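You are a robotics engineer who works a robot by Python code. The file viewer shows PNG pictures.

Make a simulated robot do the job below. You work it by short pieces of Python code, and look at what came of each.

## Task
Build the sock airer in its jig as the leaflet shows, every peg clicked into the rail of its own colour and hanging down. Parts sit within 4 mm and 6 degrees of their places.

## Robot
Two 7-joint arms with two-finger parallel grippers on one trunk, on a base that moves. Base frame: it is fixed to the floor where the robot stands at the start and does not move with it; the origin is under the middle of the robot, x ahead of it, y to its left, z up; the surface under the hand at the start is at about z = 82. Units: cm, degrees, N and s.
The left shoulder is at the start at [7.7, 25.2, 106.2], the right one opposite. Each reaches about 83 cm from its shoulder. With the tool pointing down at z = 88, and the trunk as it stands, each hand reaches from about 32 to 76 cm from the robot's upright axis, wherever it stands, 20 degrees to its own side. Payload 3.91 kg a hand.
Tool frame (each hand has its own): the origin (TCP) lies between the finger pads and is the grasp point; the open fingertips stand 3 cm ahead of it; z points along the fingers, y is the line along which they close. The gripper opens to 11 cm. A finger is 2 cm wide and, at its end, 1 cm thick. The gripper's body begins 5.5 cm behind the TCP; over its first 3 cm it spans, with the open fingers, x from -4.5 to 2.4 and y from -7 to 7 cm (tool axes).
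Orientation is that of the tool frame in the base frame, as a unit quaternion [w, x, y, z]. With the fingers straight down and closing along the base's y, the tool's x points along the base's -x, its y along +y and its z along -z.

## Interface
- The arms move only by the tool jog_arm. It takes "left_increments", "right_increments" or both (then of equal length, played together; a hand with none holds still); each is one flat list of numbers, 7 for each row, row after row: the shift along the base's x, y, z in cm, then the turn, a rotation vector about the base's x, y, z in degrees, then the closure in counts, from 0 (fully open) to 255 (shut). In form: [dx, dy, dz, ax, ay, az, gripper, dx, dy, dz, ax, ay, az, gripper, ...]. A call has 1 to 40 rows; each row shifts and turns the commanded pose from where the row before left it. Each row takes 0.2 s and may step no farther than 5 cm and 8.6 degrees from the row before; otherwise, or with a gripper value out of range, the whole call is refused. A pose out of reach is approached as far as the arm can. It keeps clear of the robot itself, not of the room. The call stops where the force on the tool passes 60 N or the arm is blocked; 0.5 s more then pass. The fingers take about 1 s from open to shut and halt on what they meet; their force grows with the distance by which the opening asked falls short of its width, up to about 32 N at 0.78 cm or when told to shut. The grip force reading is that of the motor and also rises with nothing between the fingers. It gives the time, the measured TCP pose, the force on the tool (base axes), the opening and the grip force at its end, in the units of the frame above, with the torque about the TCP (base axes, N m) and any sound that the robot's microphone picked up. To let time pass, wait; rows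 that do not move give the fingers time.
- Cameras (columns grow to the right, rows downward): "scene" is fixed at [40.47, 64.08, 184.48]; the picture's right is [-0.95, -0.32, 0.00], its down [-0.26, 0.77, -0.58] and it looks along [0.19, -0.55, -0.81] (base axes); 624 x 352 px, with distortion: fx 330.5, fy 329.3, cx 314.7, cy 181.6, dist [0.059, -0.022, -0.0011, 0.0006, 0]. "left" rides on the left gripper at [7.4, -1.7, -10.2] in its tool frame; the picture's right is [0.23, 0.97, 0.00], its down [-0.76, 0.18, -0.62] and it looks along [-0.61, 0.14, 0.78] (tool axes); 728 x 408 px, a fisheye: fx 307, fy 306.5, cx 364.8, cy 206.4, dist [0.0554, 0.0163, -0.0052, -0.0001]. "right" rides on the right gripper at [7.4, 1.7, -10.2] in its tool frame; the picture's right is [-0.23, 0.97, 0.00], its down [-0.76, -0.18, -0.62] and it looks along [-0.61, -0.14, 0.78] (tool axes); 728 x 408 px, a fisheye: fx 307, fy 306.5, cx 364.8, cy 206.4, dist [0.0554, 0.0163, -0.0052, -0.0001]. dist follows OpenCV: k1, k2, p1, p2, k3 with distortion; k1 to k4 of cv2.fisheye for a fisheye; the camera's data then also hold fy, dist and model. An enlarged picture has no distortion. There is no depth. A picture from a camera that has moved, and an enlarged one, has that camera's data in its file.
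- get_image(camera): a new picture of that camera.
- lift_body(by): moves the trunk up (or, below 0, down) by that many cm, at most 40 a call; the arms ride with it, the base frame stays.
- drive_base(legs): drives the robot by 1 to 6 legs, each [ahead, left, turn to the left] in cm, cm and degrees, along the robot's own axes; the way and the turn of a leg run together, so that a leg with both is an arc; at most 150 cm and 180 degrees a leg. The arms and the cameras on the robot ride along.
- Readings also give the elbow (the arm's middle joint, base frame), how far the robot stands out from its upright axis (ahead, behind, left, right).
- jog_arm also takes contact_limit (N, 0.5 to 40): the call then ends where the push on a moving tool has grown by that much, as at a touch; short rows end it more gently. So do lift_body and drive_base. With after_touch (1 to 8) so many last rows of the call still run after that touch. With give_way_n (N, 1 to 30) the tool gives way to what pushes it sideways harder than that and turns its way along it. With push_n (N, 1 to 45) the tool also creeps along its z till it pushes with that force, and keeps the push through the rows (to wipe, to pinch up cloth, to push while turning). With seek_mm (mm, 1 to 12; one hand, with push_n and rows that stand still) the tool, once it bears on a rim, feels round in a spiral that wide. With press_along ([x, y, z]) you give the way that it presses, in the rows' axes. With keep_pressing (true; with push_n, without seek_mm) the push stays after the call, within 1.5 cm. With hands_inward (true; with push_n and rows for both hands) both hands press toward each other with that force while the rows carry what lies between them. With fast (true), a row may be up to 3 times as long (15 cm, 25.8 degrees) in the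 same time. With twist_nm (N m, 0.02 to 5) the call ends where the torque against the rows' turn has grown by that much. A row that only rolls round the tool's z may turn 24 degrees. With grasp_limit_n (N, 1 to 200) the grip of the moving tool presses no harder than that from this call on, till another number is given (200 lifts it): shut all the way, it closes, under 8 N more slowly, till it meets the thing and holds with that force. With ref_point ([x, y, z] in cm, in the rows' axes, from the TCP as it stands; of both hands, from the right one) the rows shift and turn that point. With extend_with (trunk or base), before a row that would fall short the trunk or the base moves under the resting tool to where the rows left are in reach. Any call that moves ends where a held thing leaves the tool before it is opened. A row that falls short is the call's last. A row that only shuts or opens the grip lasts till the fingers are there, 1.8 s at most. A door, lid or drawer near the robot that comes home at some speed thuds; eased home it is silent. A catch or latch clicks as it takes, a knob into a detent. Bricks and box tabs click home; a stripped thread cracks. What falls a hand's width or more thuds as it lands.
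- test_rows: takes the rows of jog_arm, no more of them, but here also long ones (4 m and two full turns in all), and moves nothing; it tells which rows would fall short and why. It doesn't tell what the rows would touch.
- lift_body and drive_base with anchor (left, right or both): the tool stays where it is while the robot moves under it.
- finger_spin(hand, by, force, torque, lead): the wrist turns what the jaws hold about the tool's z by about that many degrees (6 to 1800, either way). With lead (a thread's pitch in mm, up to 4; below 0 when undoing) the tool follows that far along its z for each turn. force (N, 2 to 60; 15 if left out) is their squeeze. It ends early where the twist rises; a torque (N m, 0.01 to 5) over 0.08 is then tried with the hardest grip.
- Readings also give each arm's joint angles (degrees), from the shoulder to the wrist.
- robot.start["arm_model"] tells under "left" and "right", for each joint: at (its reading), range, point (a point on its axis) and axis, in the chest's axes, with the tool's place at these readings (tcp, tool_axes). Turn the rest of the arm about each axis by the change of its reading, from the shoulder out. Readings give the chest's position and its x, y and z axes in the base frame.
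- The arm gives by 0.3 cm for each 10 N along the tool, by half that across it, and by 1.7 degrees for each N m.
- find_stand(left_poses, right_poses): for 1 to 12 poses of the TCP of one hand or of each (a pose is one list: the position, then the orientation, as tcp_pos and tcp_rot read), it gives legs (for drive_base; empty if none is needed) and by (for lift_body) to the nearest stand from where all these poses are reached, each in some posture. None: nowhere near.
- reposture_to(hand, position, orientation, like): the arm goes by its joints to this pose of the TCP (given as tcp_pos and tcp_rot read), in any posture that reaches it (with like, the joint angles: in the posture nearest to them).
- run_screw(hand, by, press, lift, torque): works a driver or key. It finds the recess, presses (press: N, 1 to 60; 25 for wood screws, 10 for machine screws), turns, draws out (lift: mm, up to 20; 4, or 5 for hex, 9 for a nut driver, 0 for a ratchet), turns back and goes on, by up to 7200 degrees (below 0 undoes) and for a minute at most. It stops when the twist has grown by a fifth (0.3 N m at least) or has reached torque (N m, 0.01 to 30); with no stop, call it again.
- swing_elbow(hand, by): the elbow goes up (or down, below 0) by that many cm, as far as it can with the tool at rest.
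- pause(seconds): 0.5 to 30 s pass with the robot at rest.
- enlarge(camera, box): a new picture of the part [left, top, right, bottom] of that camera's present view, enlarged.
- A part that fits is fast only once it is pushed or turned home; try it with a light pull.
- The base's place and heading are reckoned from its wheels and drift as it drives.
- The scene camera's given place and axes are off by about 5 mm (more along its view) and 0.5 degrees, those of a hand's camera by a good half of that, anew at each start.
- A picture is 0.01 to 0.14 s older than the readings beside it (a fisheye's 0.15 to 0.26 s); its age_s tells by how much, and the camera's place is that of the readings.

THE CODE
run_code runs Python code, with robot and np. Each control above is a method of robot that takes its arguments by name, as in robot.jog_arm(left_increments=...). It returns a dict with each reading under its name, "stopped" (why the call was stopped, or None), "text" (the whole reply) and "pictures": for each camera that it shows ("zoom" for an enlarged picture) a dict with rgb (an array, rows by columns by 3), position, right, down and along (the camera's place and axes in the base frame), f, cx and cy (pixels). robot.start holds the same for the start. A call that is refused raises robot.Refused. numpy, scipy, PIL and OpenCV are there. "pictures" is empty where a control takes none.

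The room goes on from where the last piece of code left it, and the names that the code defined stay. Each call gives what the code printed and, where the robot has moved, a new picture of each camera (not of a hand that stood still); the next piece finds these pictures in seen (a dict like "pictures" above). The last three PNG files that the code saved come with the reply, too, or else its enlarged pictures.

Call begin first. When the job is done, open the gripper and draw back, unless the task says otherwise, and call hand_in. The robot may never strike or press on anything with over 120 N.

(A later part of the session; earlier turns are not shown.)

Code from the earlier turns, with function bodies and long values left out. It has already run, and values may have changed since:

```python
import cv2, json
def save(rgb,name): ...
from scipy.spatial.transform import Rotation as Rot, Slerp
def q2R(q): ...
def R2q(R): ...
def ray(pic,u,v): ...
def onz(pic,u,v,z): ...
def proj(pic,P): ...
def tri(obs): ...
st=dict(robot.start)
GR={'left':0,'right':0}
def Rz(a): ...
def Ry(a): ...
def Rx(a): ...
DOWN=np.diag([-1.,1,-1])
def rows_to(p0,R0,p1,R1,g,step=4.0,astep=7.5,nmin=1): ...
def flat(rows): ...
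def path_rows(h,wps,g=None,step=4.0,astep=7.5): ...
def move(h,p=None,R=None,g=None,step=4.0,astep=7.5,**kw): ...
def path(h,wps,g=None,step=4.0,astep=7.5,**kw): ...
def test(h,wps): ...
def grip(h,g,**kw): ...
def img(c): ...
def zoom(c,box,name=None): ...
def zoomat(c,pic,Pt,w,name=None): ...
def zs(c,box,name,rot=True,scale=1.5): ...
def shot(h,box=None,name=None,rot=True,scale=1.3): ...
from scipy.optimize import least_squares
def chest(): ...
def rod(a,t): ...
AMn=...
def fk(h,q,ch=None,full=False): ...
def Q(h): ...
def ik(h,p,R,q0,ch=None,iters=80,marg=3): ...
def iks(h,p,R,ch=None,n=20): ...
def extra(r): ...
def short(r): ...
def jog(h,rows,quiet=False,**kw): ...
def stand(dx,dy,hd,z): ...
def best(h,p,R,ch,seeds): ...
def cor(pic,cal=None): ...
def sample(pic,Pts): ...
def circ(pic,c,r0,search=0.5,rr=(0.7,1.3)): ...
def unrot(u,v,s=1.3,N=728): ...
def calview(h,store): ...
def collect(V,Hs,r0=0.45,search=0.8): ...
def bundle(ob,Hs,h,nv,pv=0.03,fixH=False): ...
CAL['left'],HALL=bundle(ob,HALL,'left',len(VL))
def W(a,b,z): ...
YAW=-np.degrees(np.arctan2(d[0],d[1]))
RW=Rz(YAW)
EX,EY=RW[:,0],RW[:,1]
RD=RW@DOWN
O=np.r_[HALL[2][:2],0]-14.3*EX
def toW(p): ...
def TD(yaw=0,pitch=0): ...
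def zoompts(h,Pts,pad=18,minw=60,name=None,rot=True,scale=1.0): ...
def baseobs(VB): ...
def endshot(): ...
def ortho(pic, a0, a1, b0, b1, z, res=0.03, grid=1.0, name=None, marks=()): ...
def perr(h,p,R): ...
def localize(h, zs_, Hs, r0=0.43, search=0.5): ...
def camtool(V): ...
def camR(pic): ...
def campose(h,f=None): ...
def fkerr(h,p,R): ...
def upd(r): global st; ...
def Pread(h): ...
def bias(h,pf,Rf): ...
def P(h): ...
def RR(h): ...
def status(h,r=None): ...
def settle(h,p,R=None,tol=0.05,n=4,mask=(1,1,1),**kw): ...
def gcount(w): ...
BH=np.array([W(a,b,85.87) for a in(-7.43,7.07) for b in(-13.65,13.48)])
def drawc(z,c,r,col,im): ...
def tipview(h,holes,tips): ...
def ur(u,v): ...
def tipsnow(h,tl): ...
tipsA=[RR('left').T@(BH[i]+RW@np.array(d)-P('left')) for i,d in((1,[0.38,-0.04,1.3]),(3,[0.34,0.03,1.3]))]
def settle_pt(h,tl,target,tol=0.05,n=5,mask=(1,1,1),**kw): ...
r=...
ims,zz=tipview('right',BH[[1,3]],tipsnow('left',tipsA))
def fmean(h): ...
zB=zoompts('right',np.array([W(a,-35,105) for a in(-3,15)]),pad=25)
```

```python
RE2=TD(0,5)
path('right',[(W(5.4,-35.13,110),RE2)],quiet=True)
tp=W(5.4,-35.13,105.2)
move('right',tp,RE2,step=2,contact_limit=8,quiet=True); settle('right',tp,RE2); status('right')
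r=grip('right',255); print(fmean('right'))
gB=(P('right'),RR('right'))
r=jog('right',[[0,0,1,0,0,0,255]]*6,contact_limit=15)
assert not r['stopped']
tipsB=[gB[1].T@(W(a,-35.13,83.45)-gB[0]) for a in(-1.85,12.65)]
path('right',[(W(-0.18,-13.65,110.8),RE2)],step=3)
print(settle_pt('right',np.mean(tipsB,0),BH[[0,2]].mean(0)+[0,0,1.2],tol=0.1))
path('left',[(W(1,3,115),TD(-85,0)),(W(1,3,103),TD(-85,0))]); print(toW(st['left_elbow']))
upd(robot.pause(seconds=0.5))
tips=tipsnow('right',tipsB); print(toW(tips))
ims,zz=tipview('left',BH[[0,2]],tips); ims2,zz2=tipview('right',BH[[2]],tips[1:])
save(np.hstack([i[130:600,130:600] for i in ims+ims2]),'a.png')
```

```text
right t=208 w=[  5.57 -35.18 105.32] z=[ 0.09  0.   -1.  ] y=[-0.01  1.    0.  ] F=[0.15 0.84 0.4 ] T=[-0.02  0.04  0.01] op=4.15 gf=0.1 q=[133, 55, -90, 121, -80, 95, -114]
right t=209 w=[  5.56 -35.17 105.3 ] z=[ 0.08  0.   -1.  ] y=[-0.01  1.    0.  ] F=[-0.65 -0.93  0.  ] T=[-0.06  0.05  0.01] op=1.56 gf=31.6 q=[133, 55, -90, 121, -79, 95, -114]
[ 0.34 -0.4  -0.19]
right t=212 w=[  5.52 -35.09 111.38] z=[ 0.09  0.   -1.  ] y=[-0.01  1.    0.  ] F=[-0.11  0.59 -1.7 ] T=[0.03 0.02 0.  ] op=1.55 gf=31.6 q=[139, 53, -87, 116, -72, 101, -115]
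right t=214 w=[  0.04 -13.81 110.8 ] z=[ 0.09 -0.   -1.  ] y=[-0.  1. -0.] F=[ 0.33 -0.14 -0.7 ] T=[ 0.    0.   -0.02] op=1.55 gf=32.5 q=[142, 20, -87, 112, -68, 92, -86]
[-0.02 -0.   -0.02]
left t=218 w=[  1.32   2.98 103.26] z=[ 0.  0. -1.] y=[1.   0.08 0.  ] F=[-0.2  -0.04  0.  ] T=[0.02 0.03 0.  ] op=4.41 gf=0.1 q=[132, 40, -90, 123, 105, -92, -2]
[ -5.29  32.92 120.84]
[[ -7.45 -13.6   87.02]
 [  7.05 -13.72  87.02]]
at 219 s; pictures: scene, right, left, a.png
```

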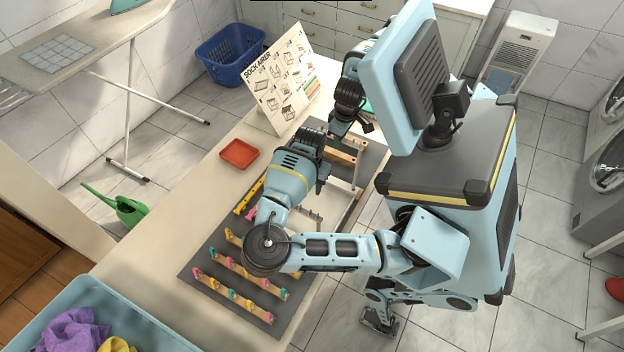

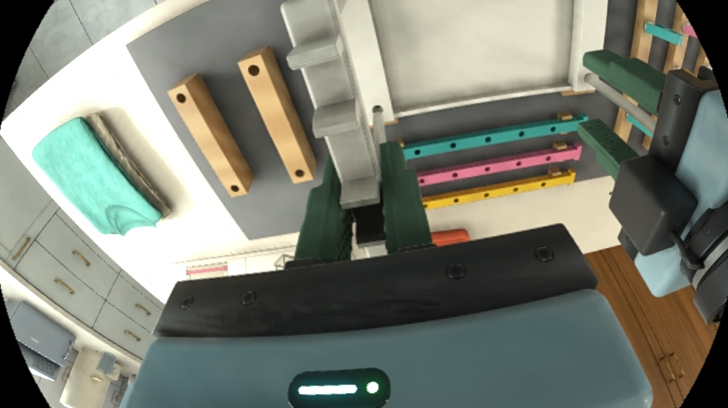

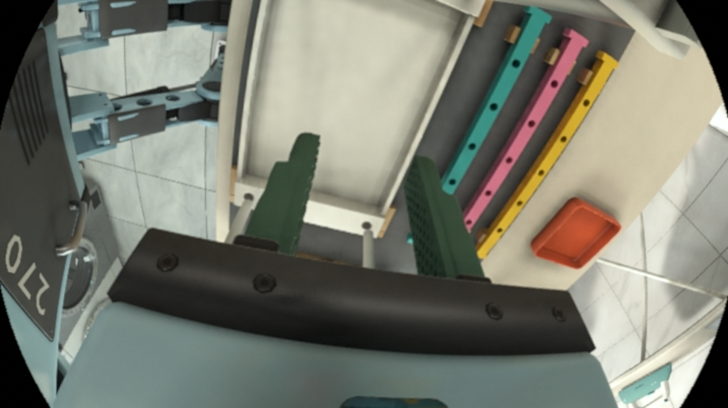

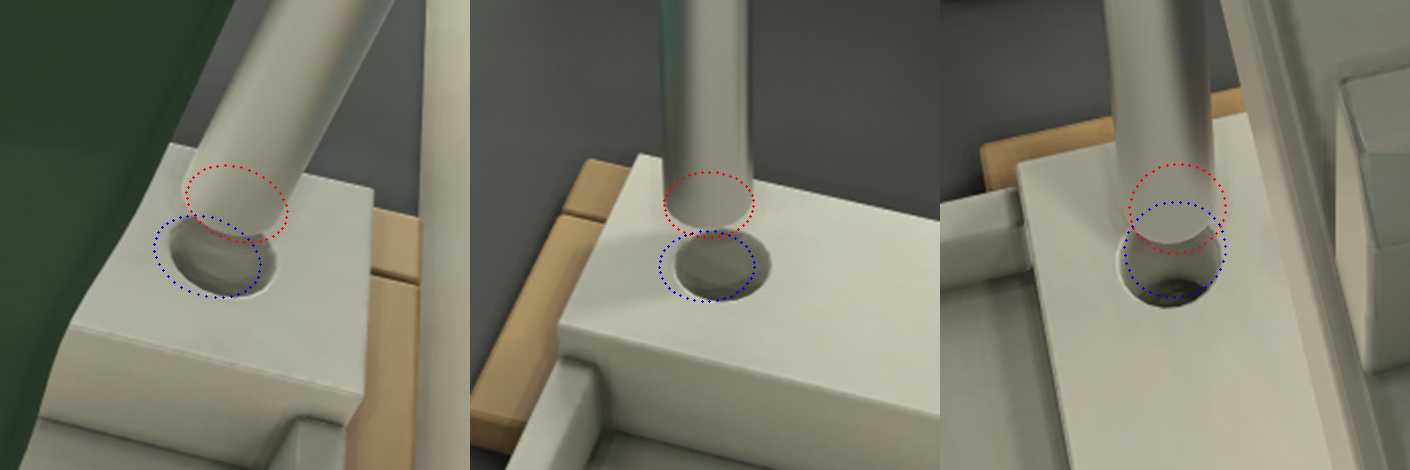

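```python
def uc(u,v,k): return ur(u-470*k+130,v+130)
Pt,e=tri([(cor(zz[1]),*uc(707,199,1)),(cor(zz2[0]),*uc(1167,199,2))]); Ph,e2=tri([(cor(zz[1]),*uc(723,265,1)),(cor(zz2[0]),*uc(1170,259,2))])
print(toW(Pt),e,toW(Ph),e2,toW(Pt)-toW(Ph)); dz=Pt[2]-Ph[2]
dn=toW(onz(cor(zz[0]),*uc(234,199,0),85.87+dz))-toW(onz(cor(zz[0]),*uc(223,257,0),85.87)); df=toW(Pt)-toW(Ph); print(dn)
f=circ(zoompts('left',HALL[[1]],pad=30),HALL[1],0.43); print('rail hole now',toW(f['P']),toW(HALL[1]))
BH2=BH+(-0.17)*EX
tipsB=[RR('right').T@(BH2[i]+RW@np.array(d)-P('right')) for i,d in((0,[dn[0],(dn[1]+df[1])/2,dz]),(2,df))]
print(settle_pt('right',np.mean(tipsB,0),BH2[[0,2]].mean(0)+[0,0,0.35]))
upd(robot.pause(seconds=0.5))
tips=tipsnow('right',tipsB); print(toW(tips))
ims,zz=tipview('left',BH2[[0,2]],tips); ims2,zz2=tipview('right',BH2[[2]],tips[1:])
save(np.hstack([i[200:530,200:530] for i in ims+ims2]),'a.png')
```

```text
[  7.05 -13.6   87.26] [0.03, 0.03] [  6.81 -13.54  86.1 ] [0.03, 0.03] [ 0.23 -0.06  1.16]
[0.21 0.04 1.16]
rail hole now [14.2   4.64 85.41] [14.3   4.8  85.41]
[ 0.04 -0.01 -0.08]
[[ -7.56 -13.68  86.14]
 [  6.96 -13.73  86.15]]
at 222 s; pictures: scene, right, a.png
```

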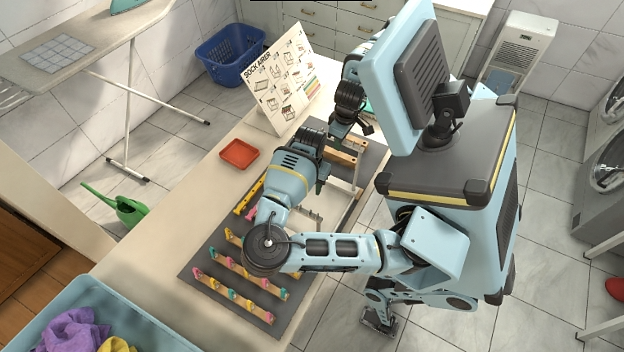

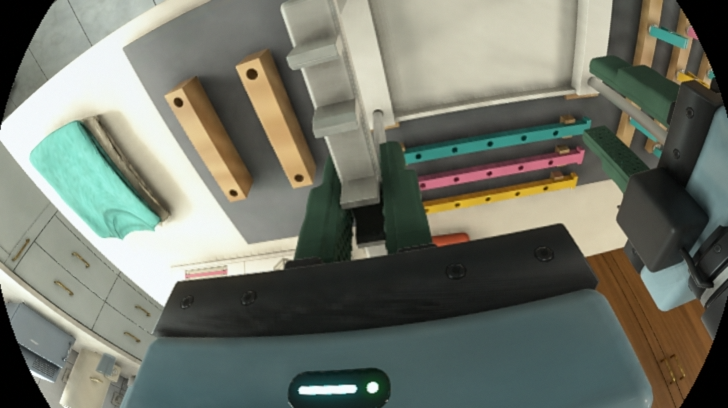

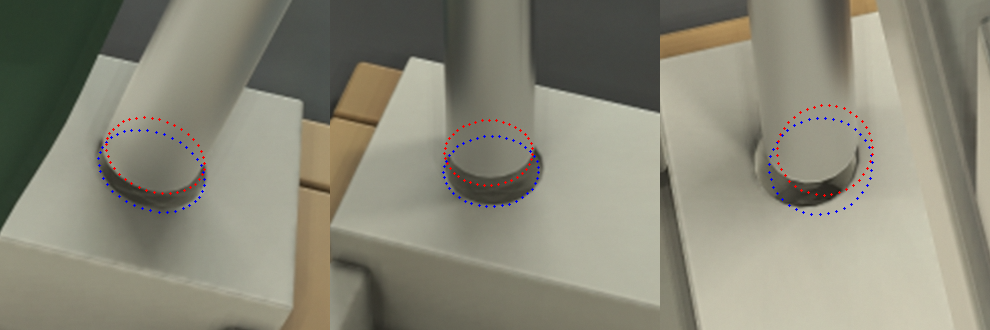

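```python
r=jog('right',[[0,0,-0.2,0,0,0,255]]*15,contact_limit=7)
print(toW(tipsnow('right',tipsB)),fmean('right'))
ims,zz=tipview('left',BH2[[0,2]],tipsnow('right',tipsB))
save(np.hstack([i[200:530,200:530] for i in ims]),'a.png')
```

```text
right t=225 w=[ -0.15 -13.49 105.94] z=[ 0.08 -0.   -1.  ] y=[ 0.  1. -0.] F=[-1.06  1.94  0.1 ] T=[-0.03  0.1   0.1 ] op=1.55 gf=31.9 q=[138, 19, -90, 116, -74, 88, -84]
   STOP: stopped in row 13 (right hand): the force on the tool changed by as much as was asked; the commanded pose now lies on the row's line, as far along as the tool got
   >> heard: snap
   >> stopped in row 13 (right hand): the force on the tool changed by as much as was asked; the commanded pose now lies on the row's line, as far along as the tool got
[[ -7.57 -13.53  84.1 ]
 [  6.96 -13.57  84.09]] [-0.91  2.09  0.38]
at 226 s; pictures: scene, right, a.png
```

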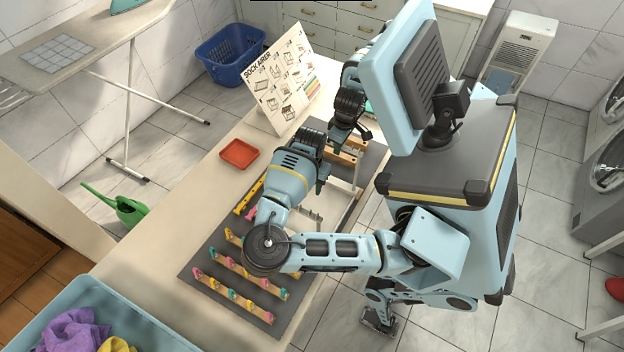

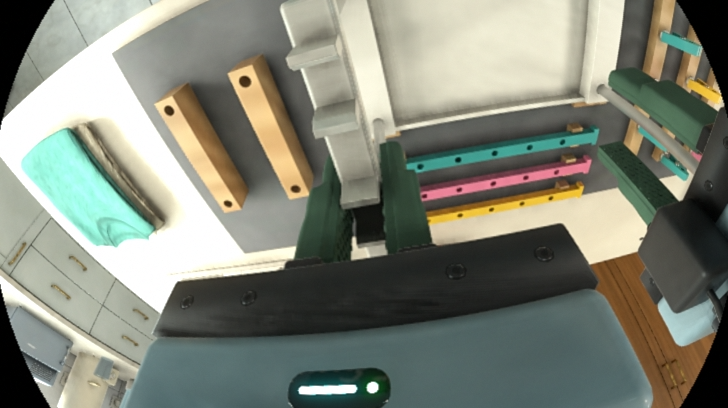

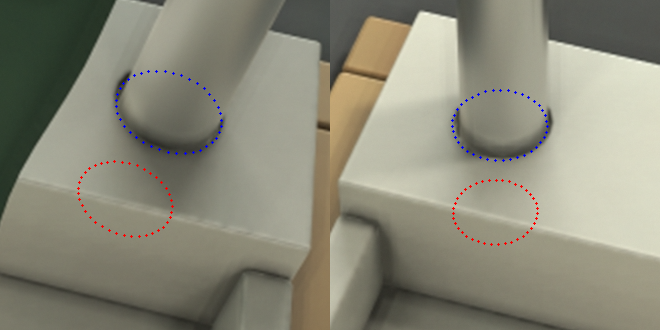

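```python
grip('right',gcount(4.5))
jog('right',[[0,0,3,0,0,0,GR['right']]]*3,quiet=True)
move('left',W(1,3,116),TD(-85,0),quiet=True)
path('right',[(W(2,-22,117),TD(30,0))],quiet=True)
path('left',[(W(8,10,116),TD(-90,0))],g=gcount(1.5))
Rv=TD(75,35)
test('right',[(W(6,-20,117),Rv)])
move('right',W(6,-20,117),Rv)
upd(robot.pause(seconds=0.5))
z=zoompts('right',np.array([P('left')+[0,0,-4],P('left')+[0,0,25]]),pad=30)
im=z['rgb'].copy(); Rl=RR('left')
for zt in (3,0,-5.5,-8.5,-12,-16,-20):
    for yt in (-7,-6,-5,-4,-3,0,3,4,5,6,7):
        u,v=proj(cor(z),P('left')+Rl@np.array([-2.0,yt,zt]))[0]; cv2.circle(im,(int(u),int(v)),2,(255,0,0) if yt%5 else (0,255,0),-1)
save(im[::-1,::-1],'a.png')
```

```text
right t=226 w=[ -0.07 -13.57 105.89] z=[ 0.08 -0.   -1.  ] y=[ 0.  1. -0.] F=[-0.17  0.38 -0.1 ] T=[ 0.03 -0.   -0.03] op=4.43 gf=0.1 q=[138, 19, -90, 116, -74, 88, -84]
left t=232 w=[  8.12  10.22 115.86] z=[-0. -0. -1.] y=[ 1. -0. -0.] F=[0.63 1.03 0.5 ] T=[-0.02  0.01 -0.01] op=1.54 gf=0.1 q=[142, 43, -86, 101, 113, -106, -28]
every row is in reach
right t=234 w=[  6.   -20.09 117.1 ] z=[ 0.15  0.55 -0.82] y=[-0.97  0.26 -0.  ] F=[-0.66 -0.83  0.3 ] T=[-0.01  0.04  0.  ] op=4.43 gf=0.1 q=[100, 22, -29, 114, -90, 112, -173]
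at 235 s; pictures: scene, right, left, a.png
```

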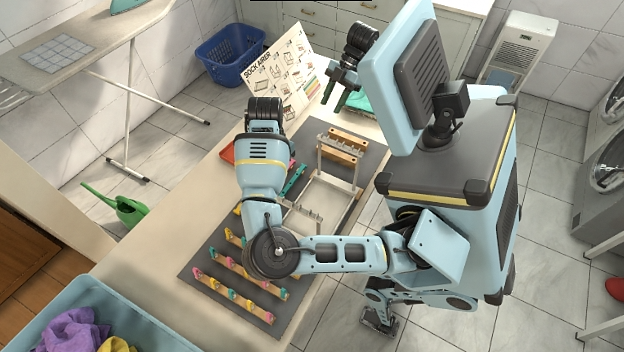

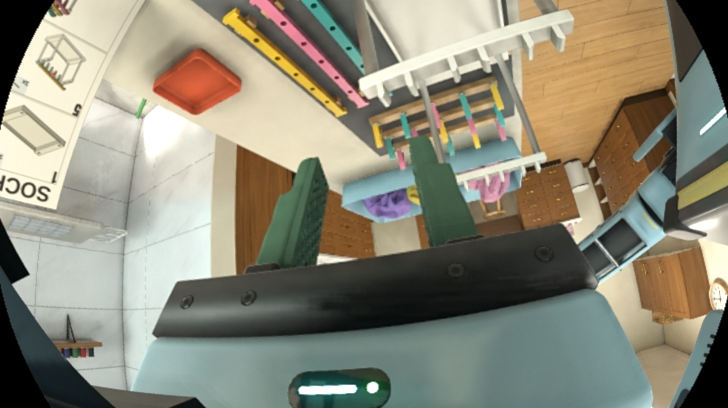

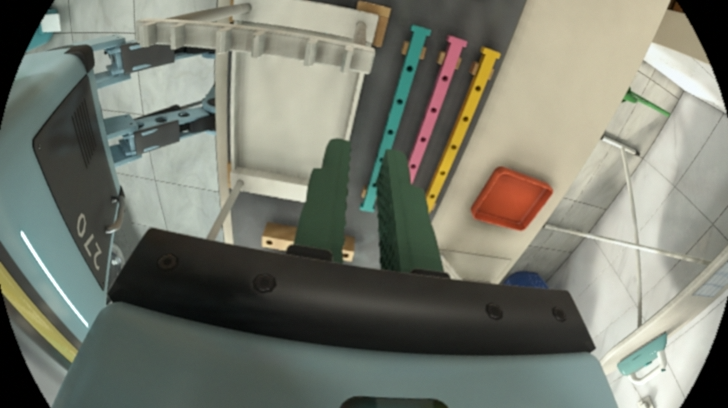

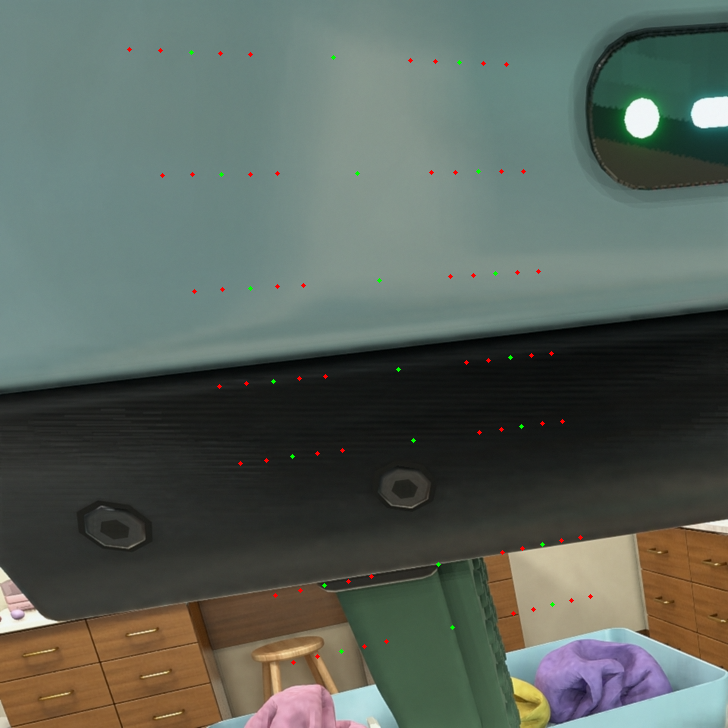

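```python
f=shot('left'); c=cor(f)
for uv in [(148,228),(570,291),(108,300),(594,350),(54,406),(612,406)]:
    o,d=ray(c,*uv); o=f['tR'].T@(o-f['tp']); d=f['tR'].T@d
    print(uv,o+d*(2.4-o[0])/d[0])
move('right',W(2,-30,118),TD(0,10),quiet=True)
path('left',[(W(8,28,114),TD(-45)),(W(2,30,100),TD(0,0))]); upd(robot.pause(seconds=0.5))
PG0=[W(a,b,87) for a in(-5,22) for b in(22,38)]
pv1=zoompts('left',np.array(PG0),pad=10,name='a.png',scale=1.3)
move('left',W(12,29,97),TD(-90,0)); upd(robot.pause(seconds=0.5))
pv2=zoompts('left',np.array([W(a,b,z) for a in(8,16) for b in(22,30) for z in (84,89)]),pad=10,name='b.png',scale=1.3)
```

```text
(148, 228) [ 2.4  -5.3  -5.83]
(570, 291) [ 2.4   5.65 -5.85]
(108, 300) [ 2.4  -5.17 -7.79]
(594, 350) [ 2.4   5.48 -7.73]
(54, 406) [ 2.4  -5.16 -9.88]
(612, 406) [ 2.4   5.3  -9.19]
left t=241 w=[ 1.89 29.74 99.99] z=[ 0.  0. -1.] y=[0. 1. 0.] F=[-0.34 -0.37 -1.  ] T=[-0.02  0.02  0.02] op=1.54 gf=0.1 q=[137, 81, -101, 119, 97, -96, 38]
left t=244 w=[11.87 29.01 96.95] z=[-0.01 -0.   -1.  ] y=[ 1.   -0.   -0.01] F=[-0.92  0.04 -0.5 ] T=[ 0.03  0.01 -0.02] op=1.54 gf=0.1 q=[127, 65, -100, 98, 95, -89, -58]
at 244 s; pictures: scene, right, left, a.png, b.png
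```

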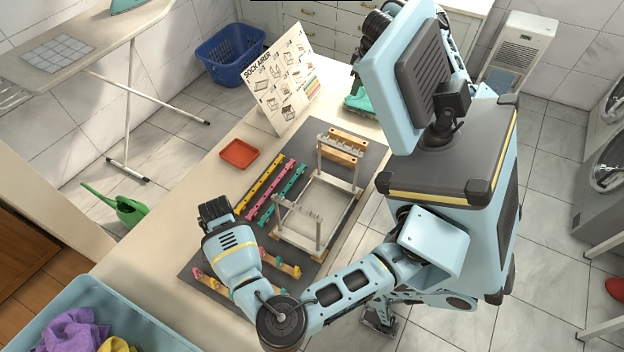

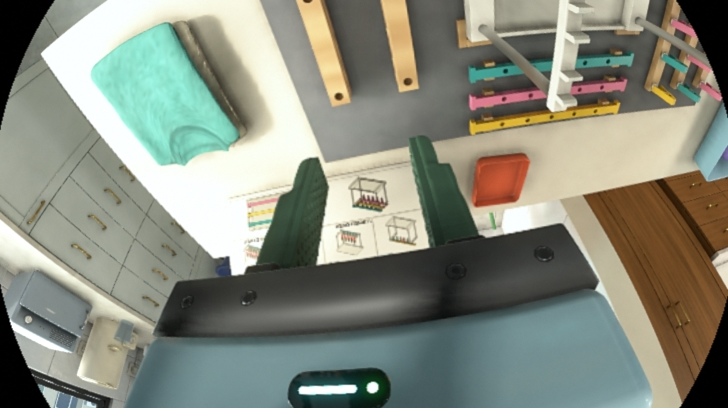

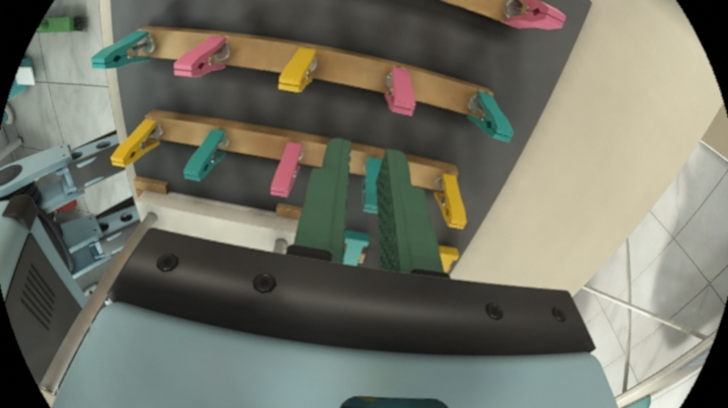

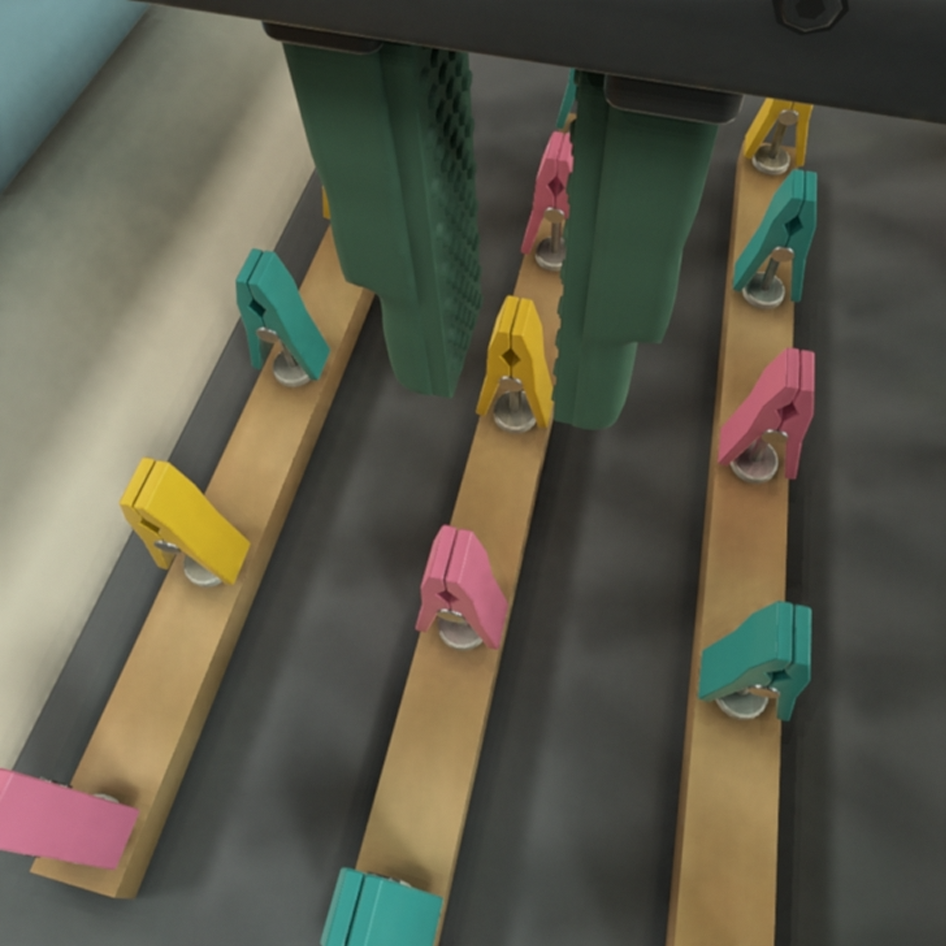

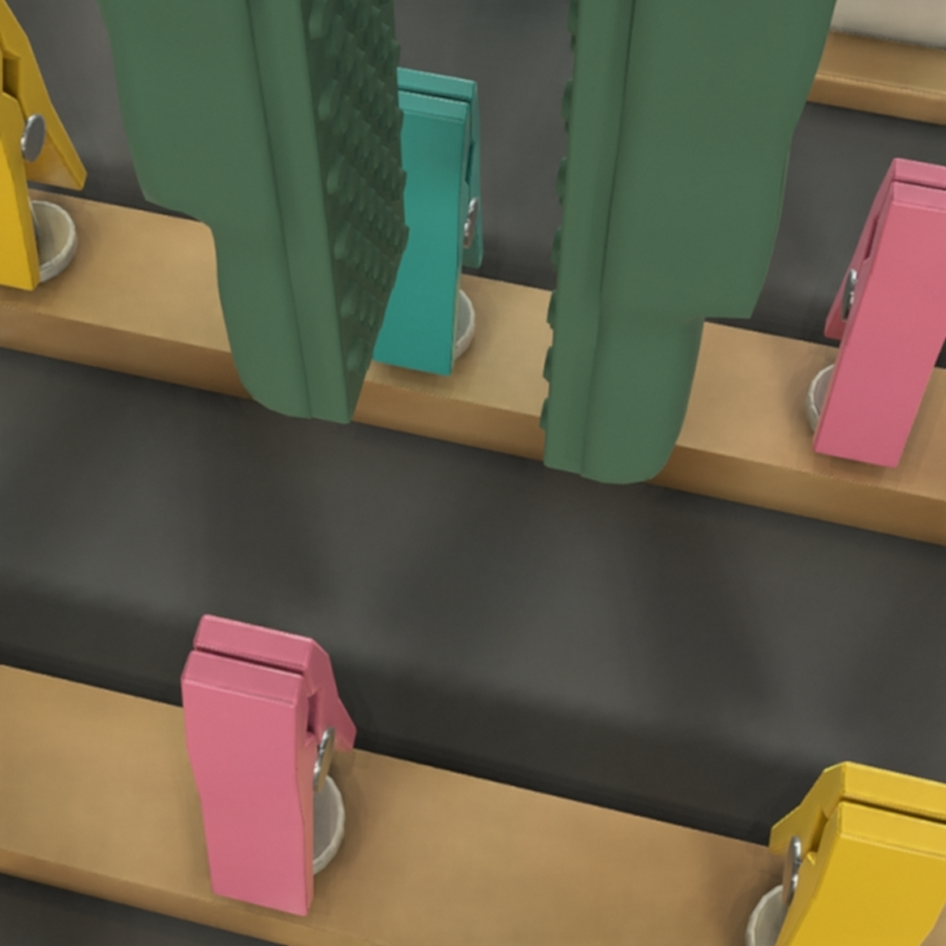

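```python
path('left',[(W(16,27,100),TD(-90)),(W(20,22,104),TD(-90)),(W(20,10,104),TD(-90))]); print(toW(st['left_elbow']))
Rv=TD(60,45)
test('right',[(W(10,-28,122),Rv)])
move('right',W(10,-28,122),Rv); upd(robot.pause(seconds=0.5))
def armov(z,h,name,rot):
    im=z['rgb'].copy(); pp,Rp,pts,axs=fk(h,Q(h),full=True); c=cor(z)
    wr=pts[5]; el=pts[3]
    for pt in [pp,wr,el,wr+(el-wr)*0.33,wr+(el-wr)*0.66,pp+(wr-pp)*0.65]:
        u,v=proj(c,pt)[0]; dist=np.linalg.norm(pt-c['position']); cv2.circle(im,(int(u),int(v)),3,(255,0,0),-1)
        d=(pt-c['position'])/dist; e1=np.cross(d,[0,0,1]); e1/=np.linalg.norm(e1); e2=np.cross(d,e1)
        for rr,col in((5,(0,255,0)),(7,(255,0,0))):
            th=np.linspace(0,6.28,40)
            for u,v in proj(c,pt+rr*(np.cos(th)[:,None]*e1+np.sin(th)[:,None]*e2)): cv2.circle(im,(int(u),int(v)),1,col,-1)
    save(im[::-1,::-1] if rot else im,name)
pp,Rp,pts,axs=fk('left',Q('left'),full=True); print(toW(pts),axs@RW)
z=zoompts('right',np.array([pp,pts[5],pts[3]]),pad=50); armov(z,'left','a.png',True)
z=zoom('scene',[150,90,400,330]); armov(z,'left','b.png',False)
```

```text
left t=246 w=[ 20.24  10.08 103.99] z=[ 0.  0. -1.] y=[1. 0. 0.] F=[0.46 0.29 0.5 ] T=[-0.01  0.01  0.02] op=1.54 gf=0.1 q=[133, 33, -98, 80, 103, -93, -44]
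[ -3.01  29.85 121.02]
every row is in reach
right t=249 w=[  9.81 -28.04 121.91] z=[ 0.35  0.61 -0.71] y=[-0.87  0.5  -0.  ] F=[-0.02  0.1   0.1 ] T=[0.02 0.   0.03] op=4.43 gf=0.0 q=[113, 47, -42, 112, -80, 88, -173]
[[-31.82   6.88 113.42]
 [-31.87  13.88 113.42]
 [-23.88  19.41 115.7 ]
 [ -3.52  29.85 121.02]
 [  5.43  24.92 122.12]
 [ 20.06  10.04 123.  ]
 [ 20.08  10.04 117.5 ]] [[ 0.01 -1.    0.  ]
 [-0.27 -0.    0.96]
 [-0.8  -0.55 -0.23]
 [ 0.19  0.13 -0.97]
 [-0.7   0.71 -0.04]
 [-0.71 -0.7  -0.  ]
 [-0.   -0.    1.  ]]
at 250 s; pictures: scene, right, left, a.png, b.png
```

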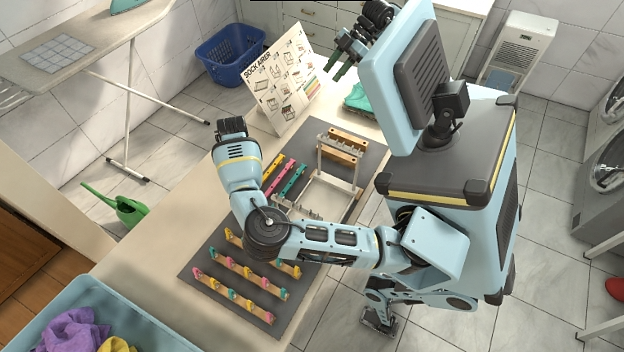

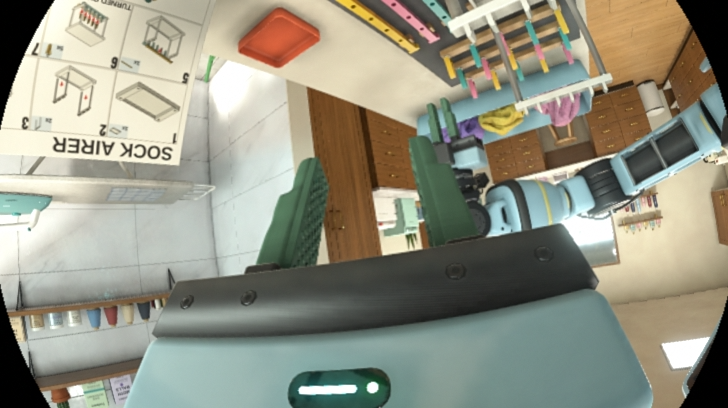

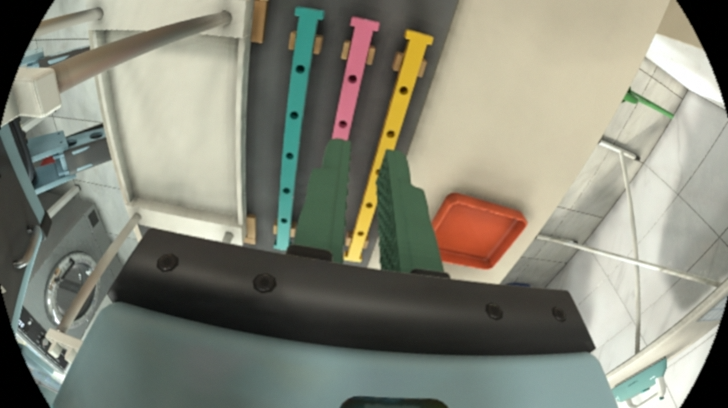

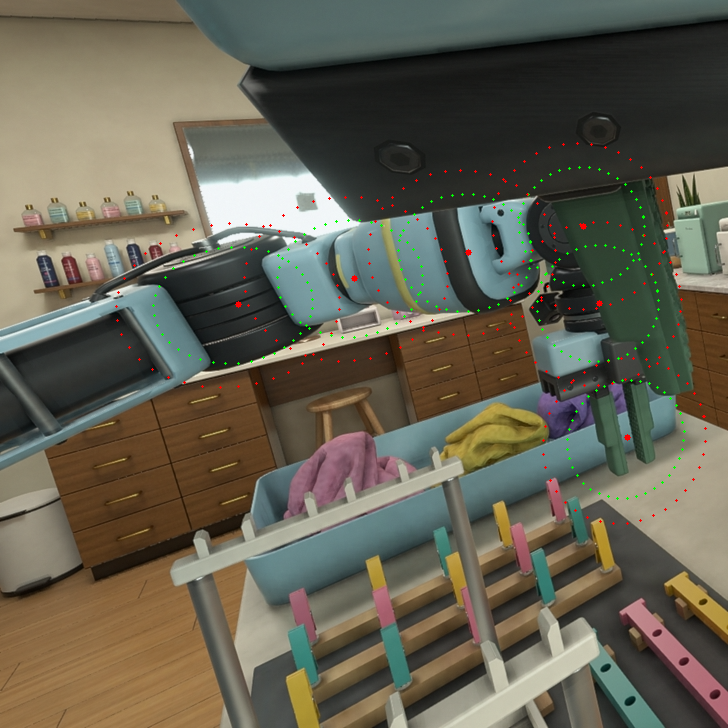

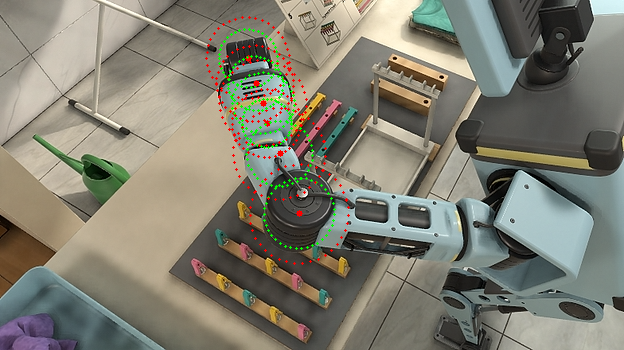

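```python
move('right',W(0,-35,120),TD(0,15),quiet=True)
r=upd(robot.lift_body(by=10)); extra(r); print(toW(chest()[0]),st['trunk travel left (down, up)'],np.degrees(np.arcsin(chest()[1][0,2])))
FC=np.array([-0.33,-0.05])
def framepts(rails=()):
    pts=[]
    for b in(-13.55,13.55):
        for db in(-0.8,0.8):
            for a in np.linspace(-8.4,8.4,13): pts+= [W(FC[0]+a,FC[1]+b+db,106.1),W(FC[0]+a,FC[1]+b+db,104.9)]
            for a in(-6.7,-4.3,-1.2,1.2,4.3,6.7): pts.append(W(FC[0]+a,FC[1]+b+db,107.5))
        for a in(-7.25,7.25):
            for z in np.arange(86,105,1.5):
                for da,db in((0.6,0),(0,0.6),(0,-0.6),(-0.6,0)): pts.append(W(FC[0]+a+da,FC[1]+b+db,z))
    for a in rails:
        for b in np.linspace(-15.3,15.3,21):
            for da in(-1.1,1.1): pts.append(W(FC[0]+a+da,FC[1]+b,107.7))
    return np.array(pts)
def segd(Pts,a,b):
    d=b-a; t=np.clip((Pts-a)@d/(d@d),0,1); return np.linalg.norm(Pts-a-t[:,None]*d,axis=1)
def boxd(L,lo,hi): return np.linalg.norm(np.maximum(np.maximum(np.array(lo)-L,L-np.array(hi)),0),axis=1)
def clear(h,q,Pts,ch=None,op=3.0):
    pp,Rp,pts,axs=fk(h,q,ch,True); wr,el,sh=pts[5],pts[3],pts[1]; L=(Pts-pp)@Rp; s=-1 if h=='left' else 1
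    d=dict(fore=segd(Pts,wr,el).min()-5.5,elb=np.linalg.norm(Pts-el,axis=1).min()-6.8,up=segd(Pts,el,sh).min()-5.5,
        link=segd(Pts,wr,pp-11*Rp[:,2]).min()-4.2,body=boxd(L,[-4.5,-5.6,-12],[3,5.6,-5.5]).min(),cam=boxd(L,[3,s*1.7-3,-14.5],[10.5,s*1.7+3,-8]).min(),
        fing=boxd(L,[-1.1,-op/2-1.8,-5.5],[1.1,op/2+1.8,3]).min())
    k=min(d,key=d.get); return round(float(d[k]),1),k,round(float(d['fore']),1)
FP=framepts()
def ikelb(h,p,R,q0,ze,ch=None):
    m=AMn[h]
    def res(q):
        pp,Rp,pts,axs=fk(h,q,ch,True)
        return np.r_[10*(pp-p),200*Rot.from_matrix(Rp@R.T).as_rotvec(),0.3*(pts[3][2]-ze)]
    f=least_squares(res,np.clip(q0,m['rng'][:,0]+4,m['rng'][:,1]-4),bounds=(m['rng'][:,0]+3,m['rng'][:,1]-3)); return f.x,np.linalg.norm(f.fun[:6])/10
status('left')
for j in (0,1,2,4,10,14):
    for ze in (118,124,130):
        q,e=ikelb('left',HALL[j]+[0,0,5.1],TD(-90),Q('left'),ze); print(j,ze,round(e,1),np.round(q),toW(fk('left',q,full=True)[2][3]),clear('left',q,FP))
```

```text
[-38.16 -11.34 125.05] [-49.9, 1.6] 10.836089438377531
left t=254 w=[ 20.2   10.08 113.74] z=[ 0. -0. -1.] y=[ 1. -0.  0.] F=[-0.52  0.62  0.6 ] T=[-0.04 -0.01  0.  ] op=1.54 gf=0.0 q=[97, 24, -65, 65, 76, -109, -53]
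0 118 0.0 [ 89.  33. -97.  80.  82. -75. -42.] [ -7.64  29.59 118.  ] (-0.7, 'fore', -0.7)
0 124 0.0 [ 103.   29. -121.   80.   97.  -61.  -42.] [ -5.99  27.79 124.  ] (0.8, 'fore', 0.8)
0 130 0.0 [ 114.   19. -144.   80.  119.  -46.  -48.] [ -4.68  23.21 129.69] (1.5, 'body', 1.6)
1 118 0.0 [ 89.  27. -98.  78.  83. -75. -38.] [ -6.09  26.35 118.  ] (-0.5, 'fore', -0.5)
1 124 0.0 [ 103.   22. -121.   78.   99.  -61.  -38.] [ -4.65  24.38 124.  ] (1.5, 'fore', 1.5)
1 130 0.0 [ 114.   12. -144.   78.  122.  -46.  -45.] [ -3.82  19.5  129.71] (1.5, 'cam', 3.4)
2 118 0.0 [ 90.  20. -99.  74.  83. -75. -34.] [ -4.83  22.68 118.  ] (0.9, 'fore', 0.9)
2 124 0.0 [ 103.   16. -121.   74.  101.  -61.  -35.] [ -3.63  20.52 124.  ] (2.7, 'cam', 3.5)
2 130 0.0 [ 113.    6. -144.   74.  125.  -46.  -43.] [ -3.34  15.6  129.45] (2.7, 'cam', 6.1)
4 118 0.0 [  91.    5. -101.   62.   86.  -74.  -31.] [ -3.62  14.04 118.  ] (1.2, 'body', 2.3)
4 124 0.0 [ 103.   -0. -126.   62.  110.  -60.  -34.] [ -3.05  11.4  124.  ] (1.2, 'body', 2.3)
4 130 0.0 [ 111.   -8. -144.   62.  133.  -50.  -41.] [ -3.67   7.68 127.7 ] (1.2, 'body', 2.3)
10 118 0.0 [  90.   13. -102.   36.   95.  -73.  -67.] [ -3.97  18.61 118.  ] (1.6, 'fore', 1.6)
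10 124 0.0 [ 101.    6. -144.   36.  138.  -61.  -73.] [ -3.1   15.86 122.27] (3.9, 'fore', 3.9)
10 130 0.0 [ 101.    6. -144.   37.  138.  -61.  -73.] [ -3.1   15.88 122.3 ] (3.9, 'fore', 3.9)
14 118 1.9 [ 86. -16. -81.  11.  74. -75. -63.] [ -6.05   2.14 116.93] (5.3, 'fore', 5.3)
14 124 1.9 [ 86. -16. -79.  11.  72. -75. -63.] [ -6.06   2.12 116.93] (5.3, 'fore', 5.3)
14 130 1.9 [ 84. -17. -60.  10.  52. -76. -64.] [ -6.06   2.07 116.97] (5.3, 'fore', 5.3)
at 255 s; pictures: scene, right, left
```

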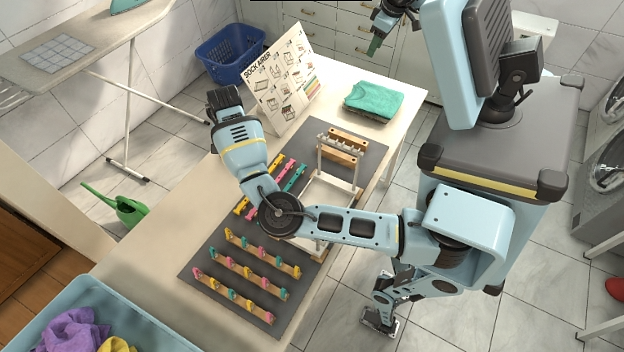

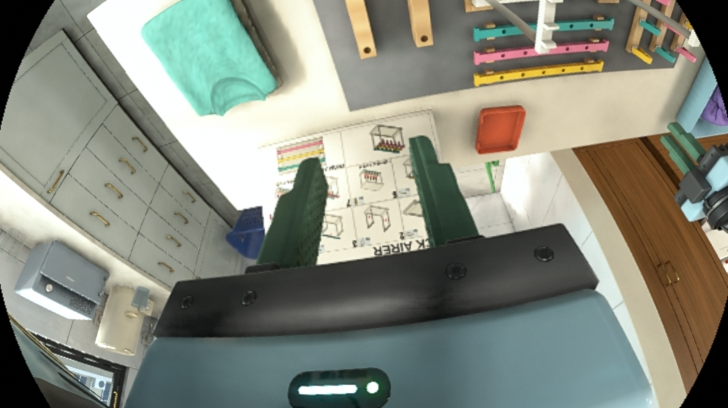

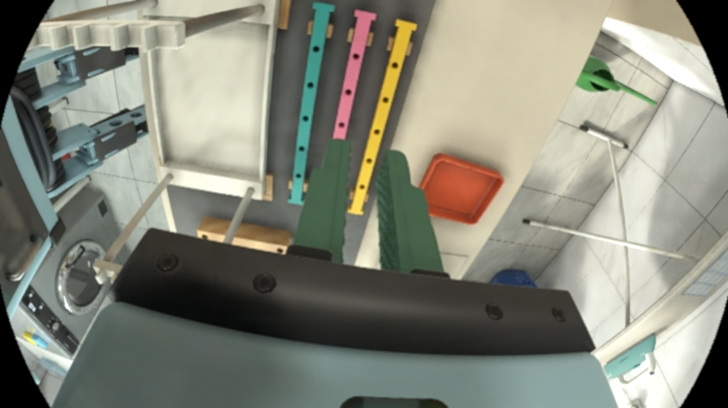

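```python
c0,C0=chest(); rb=np.array(st['robot x, y, heading']); rbp=np.r_[rb[:2],0]; print(toW(rbp))
def stand2(da,db,dh): return rbp+da*EX+db*EY+Rz(dh)@(c0-rbp),Rz(dh)@C0
FP2=framepts([5.5,0]); FP1=framepts([5.5])
for s in [(8,0,0),(8,10,0),(12,10,0),(8,10,-15),(8,20,-15),(10,20,-25),(8,28,-30)]:
    ch=stand2(*s); print(s,toW(fk('left',Q('left'),ch,True)[2][1]))
    for ze in (124,130):
        out=[]
        for p,F_ in [(HALL[0],FP),(HALL[1],FP),(HALL[4],FP),(HALL[5],FP2),(HALL[9],FP2),(HALL[10],FP1),(HALL[14],FP1),(W(-5,23,85.4),FP2),(W(1.5,23,85.4),FP),(W(-5,37,85.4),FP2),(W(21,37,85.4),FP2)]:
            q,e=ikelb('left',p+[0,0,5.5],TD(-90),Q('left'),ze,ch); c=clear('left',q,F_,ch); out.append(f"{'X%.0f '%e if e>0.3 else ''}{c[2]}({q[1]:.0f},{q[2]:.0f})")
        print('   ',ze,' '.join(out))
```

```text
[-38.1  -11.46   0.  ]
(8, 0, 0) [-28.36  13.87 124.67]
    124 1.6(38,-118) 2.3(31,-118) 2.5(8,-118) 4.3(33,-118) 5.2(4,-121) 6.5(26,-121) 6.8(-4,-129) 3.3(79,-135) 3.5(71,-125) 16.6(98,-109) 18.6(53,-124)
    130 2.1(30,-138) 3.8(23,-136) 2.5(-1,-136) 5.5(24,-140) 6.2(-7,-144) 8.4(17,-144) 7.7(-9,-144) 3.3(77,-144) 3.5(66,-144) 16.6(103,-40) 18.5(47,-144)
(8, 10, 0) [-28.36  23.87 124.67]
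    124 1.8(23,-118) 2.7(15,-118) 2.5(-10,-121) 4.9(19,-119) 4.7(-16,-131) 7.4(12,-123) 1.7(-20,-95) 3.3(56,-130) 3.5(53,-124) 16.6(86,-144) 20.6(48,-120)
    130 2.2(15,-135) 4.0(7,-135) 2.5(-20,-142) 5.8(10,-140) 5.0(-20,-141) 8.5(4,-144) 1.9(-20,-98) 3.3(48,-144) 3.5(44,-143) 16.6(86,-144) 20.5(41,-144)
(12, 10, 0) [-24.36  23.87 124.67]
    124 2.0(25,-118) 3.2(18,-118) 2.5(-7,-119) 5.5(22,-118) 6.0(-11,-123) 8.5(18,-119) 7.5(-19,-136) X2 2.3(54,-134) 3.5(55,-127) 16.6(93,-86) 20.8(55,-119)
    130 2.3(18,-134) 4.3(10,-133) 2.5(-17,-136) 6.2(14,-136) 6.5(-20,-142) 9.6(8,-141) 7.6(-20,-139) X2 2.3(49,-144) 3.5(47,-144) 16.6(105,-15) 20.8(47,-144)
(8, 10, -15) [-21.87  22.56 124.67]
    124 2.1(44,-119) 3.4(36,-118) 2.5(11,-118) 5.8(41,-118) 6.8(9,-120) 9.0(37,-119) 8.9(4,-125) X4 2.4(72,-141) 3.5(74,-134) X0 16.9(114,-124) 20.8(75,-122)
    130 2.4(35,-138) 4.4(27,-136) 2.5(2,-136) 6.4(33,-139) 6.8(-2,-143) 10.0(28,-142) 9.7(-3,-144) X4 2.4(71,-144) 3.5(71,-144) X0 16.9(109,-93) 20.8(70,-144)
(8, 20, -15) [-21.87  32.56 124.67]
    124 2.3(27,-118) 3.5(18,-118) 2.5(-9,-123) 6.2(25,-118) 5.6(-14,-135) 9.5(21,-120) 3.0(-20,-123) X2 1.1(42,-133) 3.5(50,-128) X3 17.3(87,-35) 20.9(65,-120)
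    130 2.4(19,-135) 4.4(10,-135) 2.5(-18,-144) 6.4(16,-138) 5.6(-18,-144) 10.1(11,-144) 3.3(-20,-129) X2 1.1(34,-144) 3.5(40,-144) X3 17.3(88,-61) 20.9(57,-144)
(10, 20, -25) [-15.82  30.77 124.67]
    124 2.4(40,-120) 4.2(31,-118) 2.5(6,-119) 6.6(40,-118) 6.8(6,-121) 10.7(38,-118) 10.4(2,-127) X6 -1.6(41,-142) X2 2.1(58,-135) X6 20.0(102,-88) 20.9(84,-131)
    130 2.4(31,-137) 4.8(23,-135) 2.5(-3,-138) 6.7(32,-138) 6.8(-5,-144) 11.1(30,-139) 10.6(-4,-144) X6 -1.6(40,-144) X2 2.1(53,-144) X6 19.9(144,-29) 20.9(82,-144)
(8, 28, -30) [-15.93  37.61 124.67]
    124 2.4(33,-118) 4.2(25,-118) 2.5(-3,-125) 6.6(33,-118) 6.5(-7,-135) 10.8(32,-119) 5.7(-12,-144) X3 -0.3(33,-134) 3.5(48,-130) X7 15.9(83,-63) 20.9(79,-125)
    130 2.4(25,-136) 4.8(16,-135) 2.5(-11,-144) 6.7(25,-138) 6.5(-10,-144) 11.0(22,-142) 5.8(-12,-144) X3 -0.3(24,-144) 3.5(39,-144) X7 15.9(80,-144) 20.9(75,-144)
at 255 s; pictures: none, as the robot has not moved
```

```python
HW=np.array([[14.3+5.0*i,9.6-4.8*j,85.41] for i in range(3) for j in range(5)])
move('left',W(10,12,118),TD(-90),quiet=True)
move('right',W(-6,-38,124),TD(0,15),quiet=True)
r=upd(robot.drive_base(legs=[[8,3,-3]])); extra(r); print(st['robot x, y, heading'],toW(chest()[0]))
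def setW(O_,yaw):
    global O,YAW,RW,EX,EY,RD,HALL
    O=O_; YAW=yaw; RW=Rz(YAW); EX,EY=RW[:,0],RW[:,1]; RD=RW@DOWN; HALL=np.array([W(*h) for h in HW])
def fitW(V,idx=range(15),search=1.5):
    idx=list(idx); Hs=HALL[idx]
    ob=collect(V,Hs,0.43,search)
    def res(x):
        Hh=O+RW@np.r_[x[:2],0]+(HW[idx]+[0,0,x[3]])@Rz(YAW+x[2]).T
        return np.concatenate([(proj(cor(z),Hh[j])[0]-uv)*np.linalg.norm(Hh[j]-z['position'])/z['f']/0.03 for vi,z,j,uv,f in ob])
    f=least_squares(res,np.zeros(4),loss='soft_l1'); print('n',len(ob),'shift',f.x,'rms',np.sqrt(np.mean(f.fun**2))*0.03); return f.x
V=[]
for p,R in [(W(19,6,108),TD(-90)),(W(20,2,104),TD(-90)),(W(22,0,102),TD(-45)),(W(21,0,102),TD(-130))]:
    r=move('left',p,R); print(toW(st['left_elbow']),clear('left',Q('left'),framepts())); calview('left',V)
x=fitW(V); setW(O+RW@np.r_[x[:2],0],YAW+x[2]); HW[:,2]+=x[3]; setW(O,YAW); x=fitW(V,search=0.4)
save(np.zeros((8,8,3)),'a.png')
```

```text
[26.95, 4.85, -12.5] [-30.73  -8.55 125.11]
left t=260 w=[ 18.85   6.18 108.04] z=[ 0. -0. -1.] y=[1. 0. 0.] F=[ 1.27 -0.28 -0.7 ] T=[-0.01  0.01  0.01] op=1.54 gf=0.0 q=[100, 35, -85, 95, 90, -95, -27]
[  2.24  32.11 124.68] (9.3, 'fing', 13.8)
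left t=261 w=[ 20.32   2.07 104.07] z=[-0. -0. -1.] y=[ 1.  0. -0.] F=[0.9  0.06 0.2 ] T=[ 0.01 -0.03  0.03] op=1.54 gf=0.1 q=[96, 28, -86, 89, 86, -92, -26]
[  3.65  28.18 122.38] (9.6, 'cam', 10.6)
left t=263 w=[ 22.14  -0.15 101.77] z=[-0.01  0.   -1.  ] y=[ 0.71  0.71 -0.  ] F=[-0.54  0.72 -0.8 ] T=[ 0.04  0.02 -0.01] op=1.54 gf=0.1 q=[94, 22, -87, 81, 84, -90, 16]
[  4.64  25.16 121.58] (9.1, 'fore', 9.1)
left t=266 w=[ 20.78  -0.1  102.12] z=[-0. -0. -1.] y=[ 0.76 -0.64  0.  ] F=[0.18 0.13 1.  ] T=[ 0.02 -0.03 -0.03] op=1.54 gf=0.1 q=[96, 24, -89, 85, 86, -88, -66]
[  4.71  26.12 122.45] (9.5, 'fore', 9.5)
n 44 shift [-0.03  0.07  0.12  0.01] rms 0.07111778595217245
n 63 shift [-0.01 -0.    0.01  0.  ] rms 0.07085047036336373
at 267 s; pictures: scene, right, left, a.png
```

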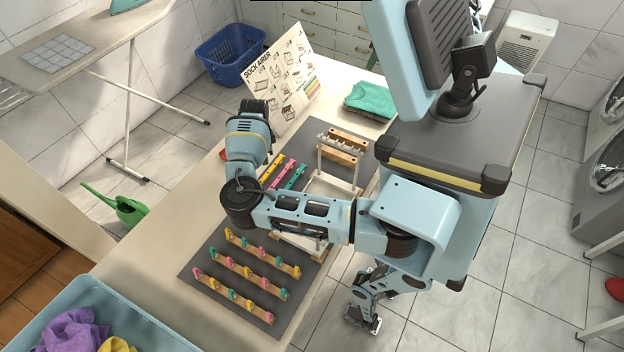

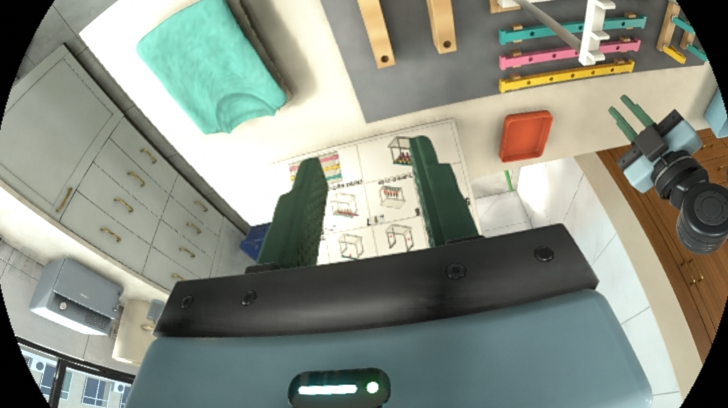

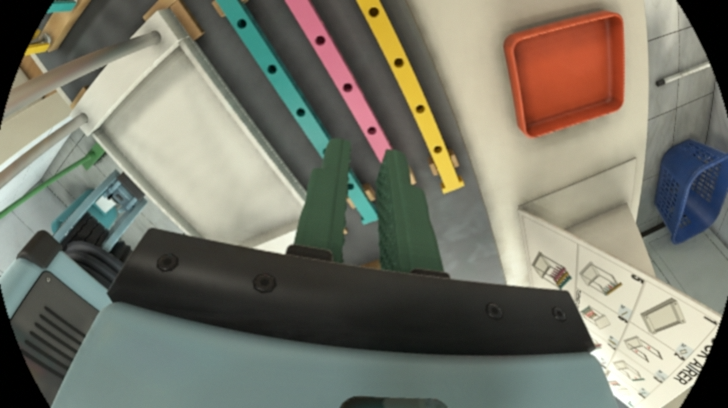

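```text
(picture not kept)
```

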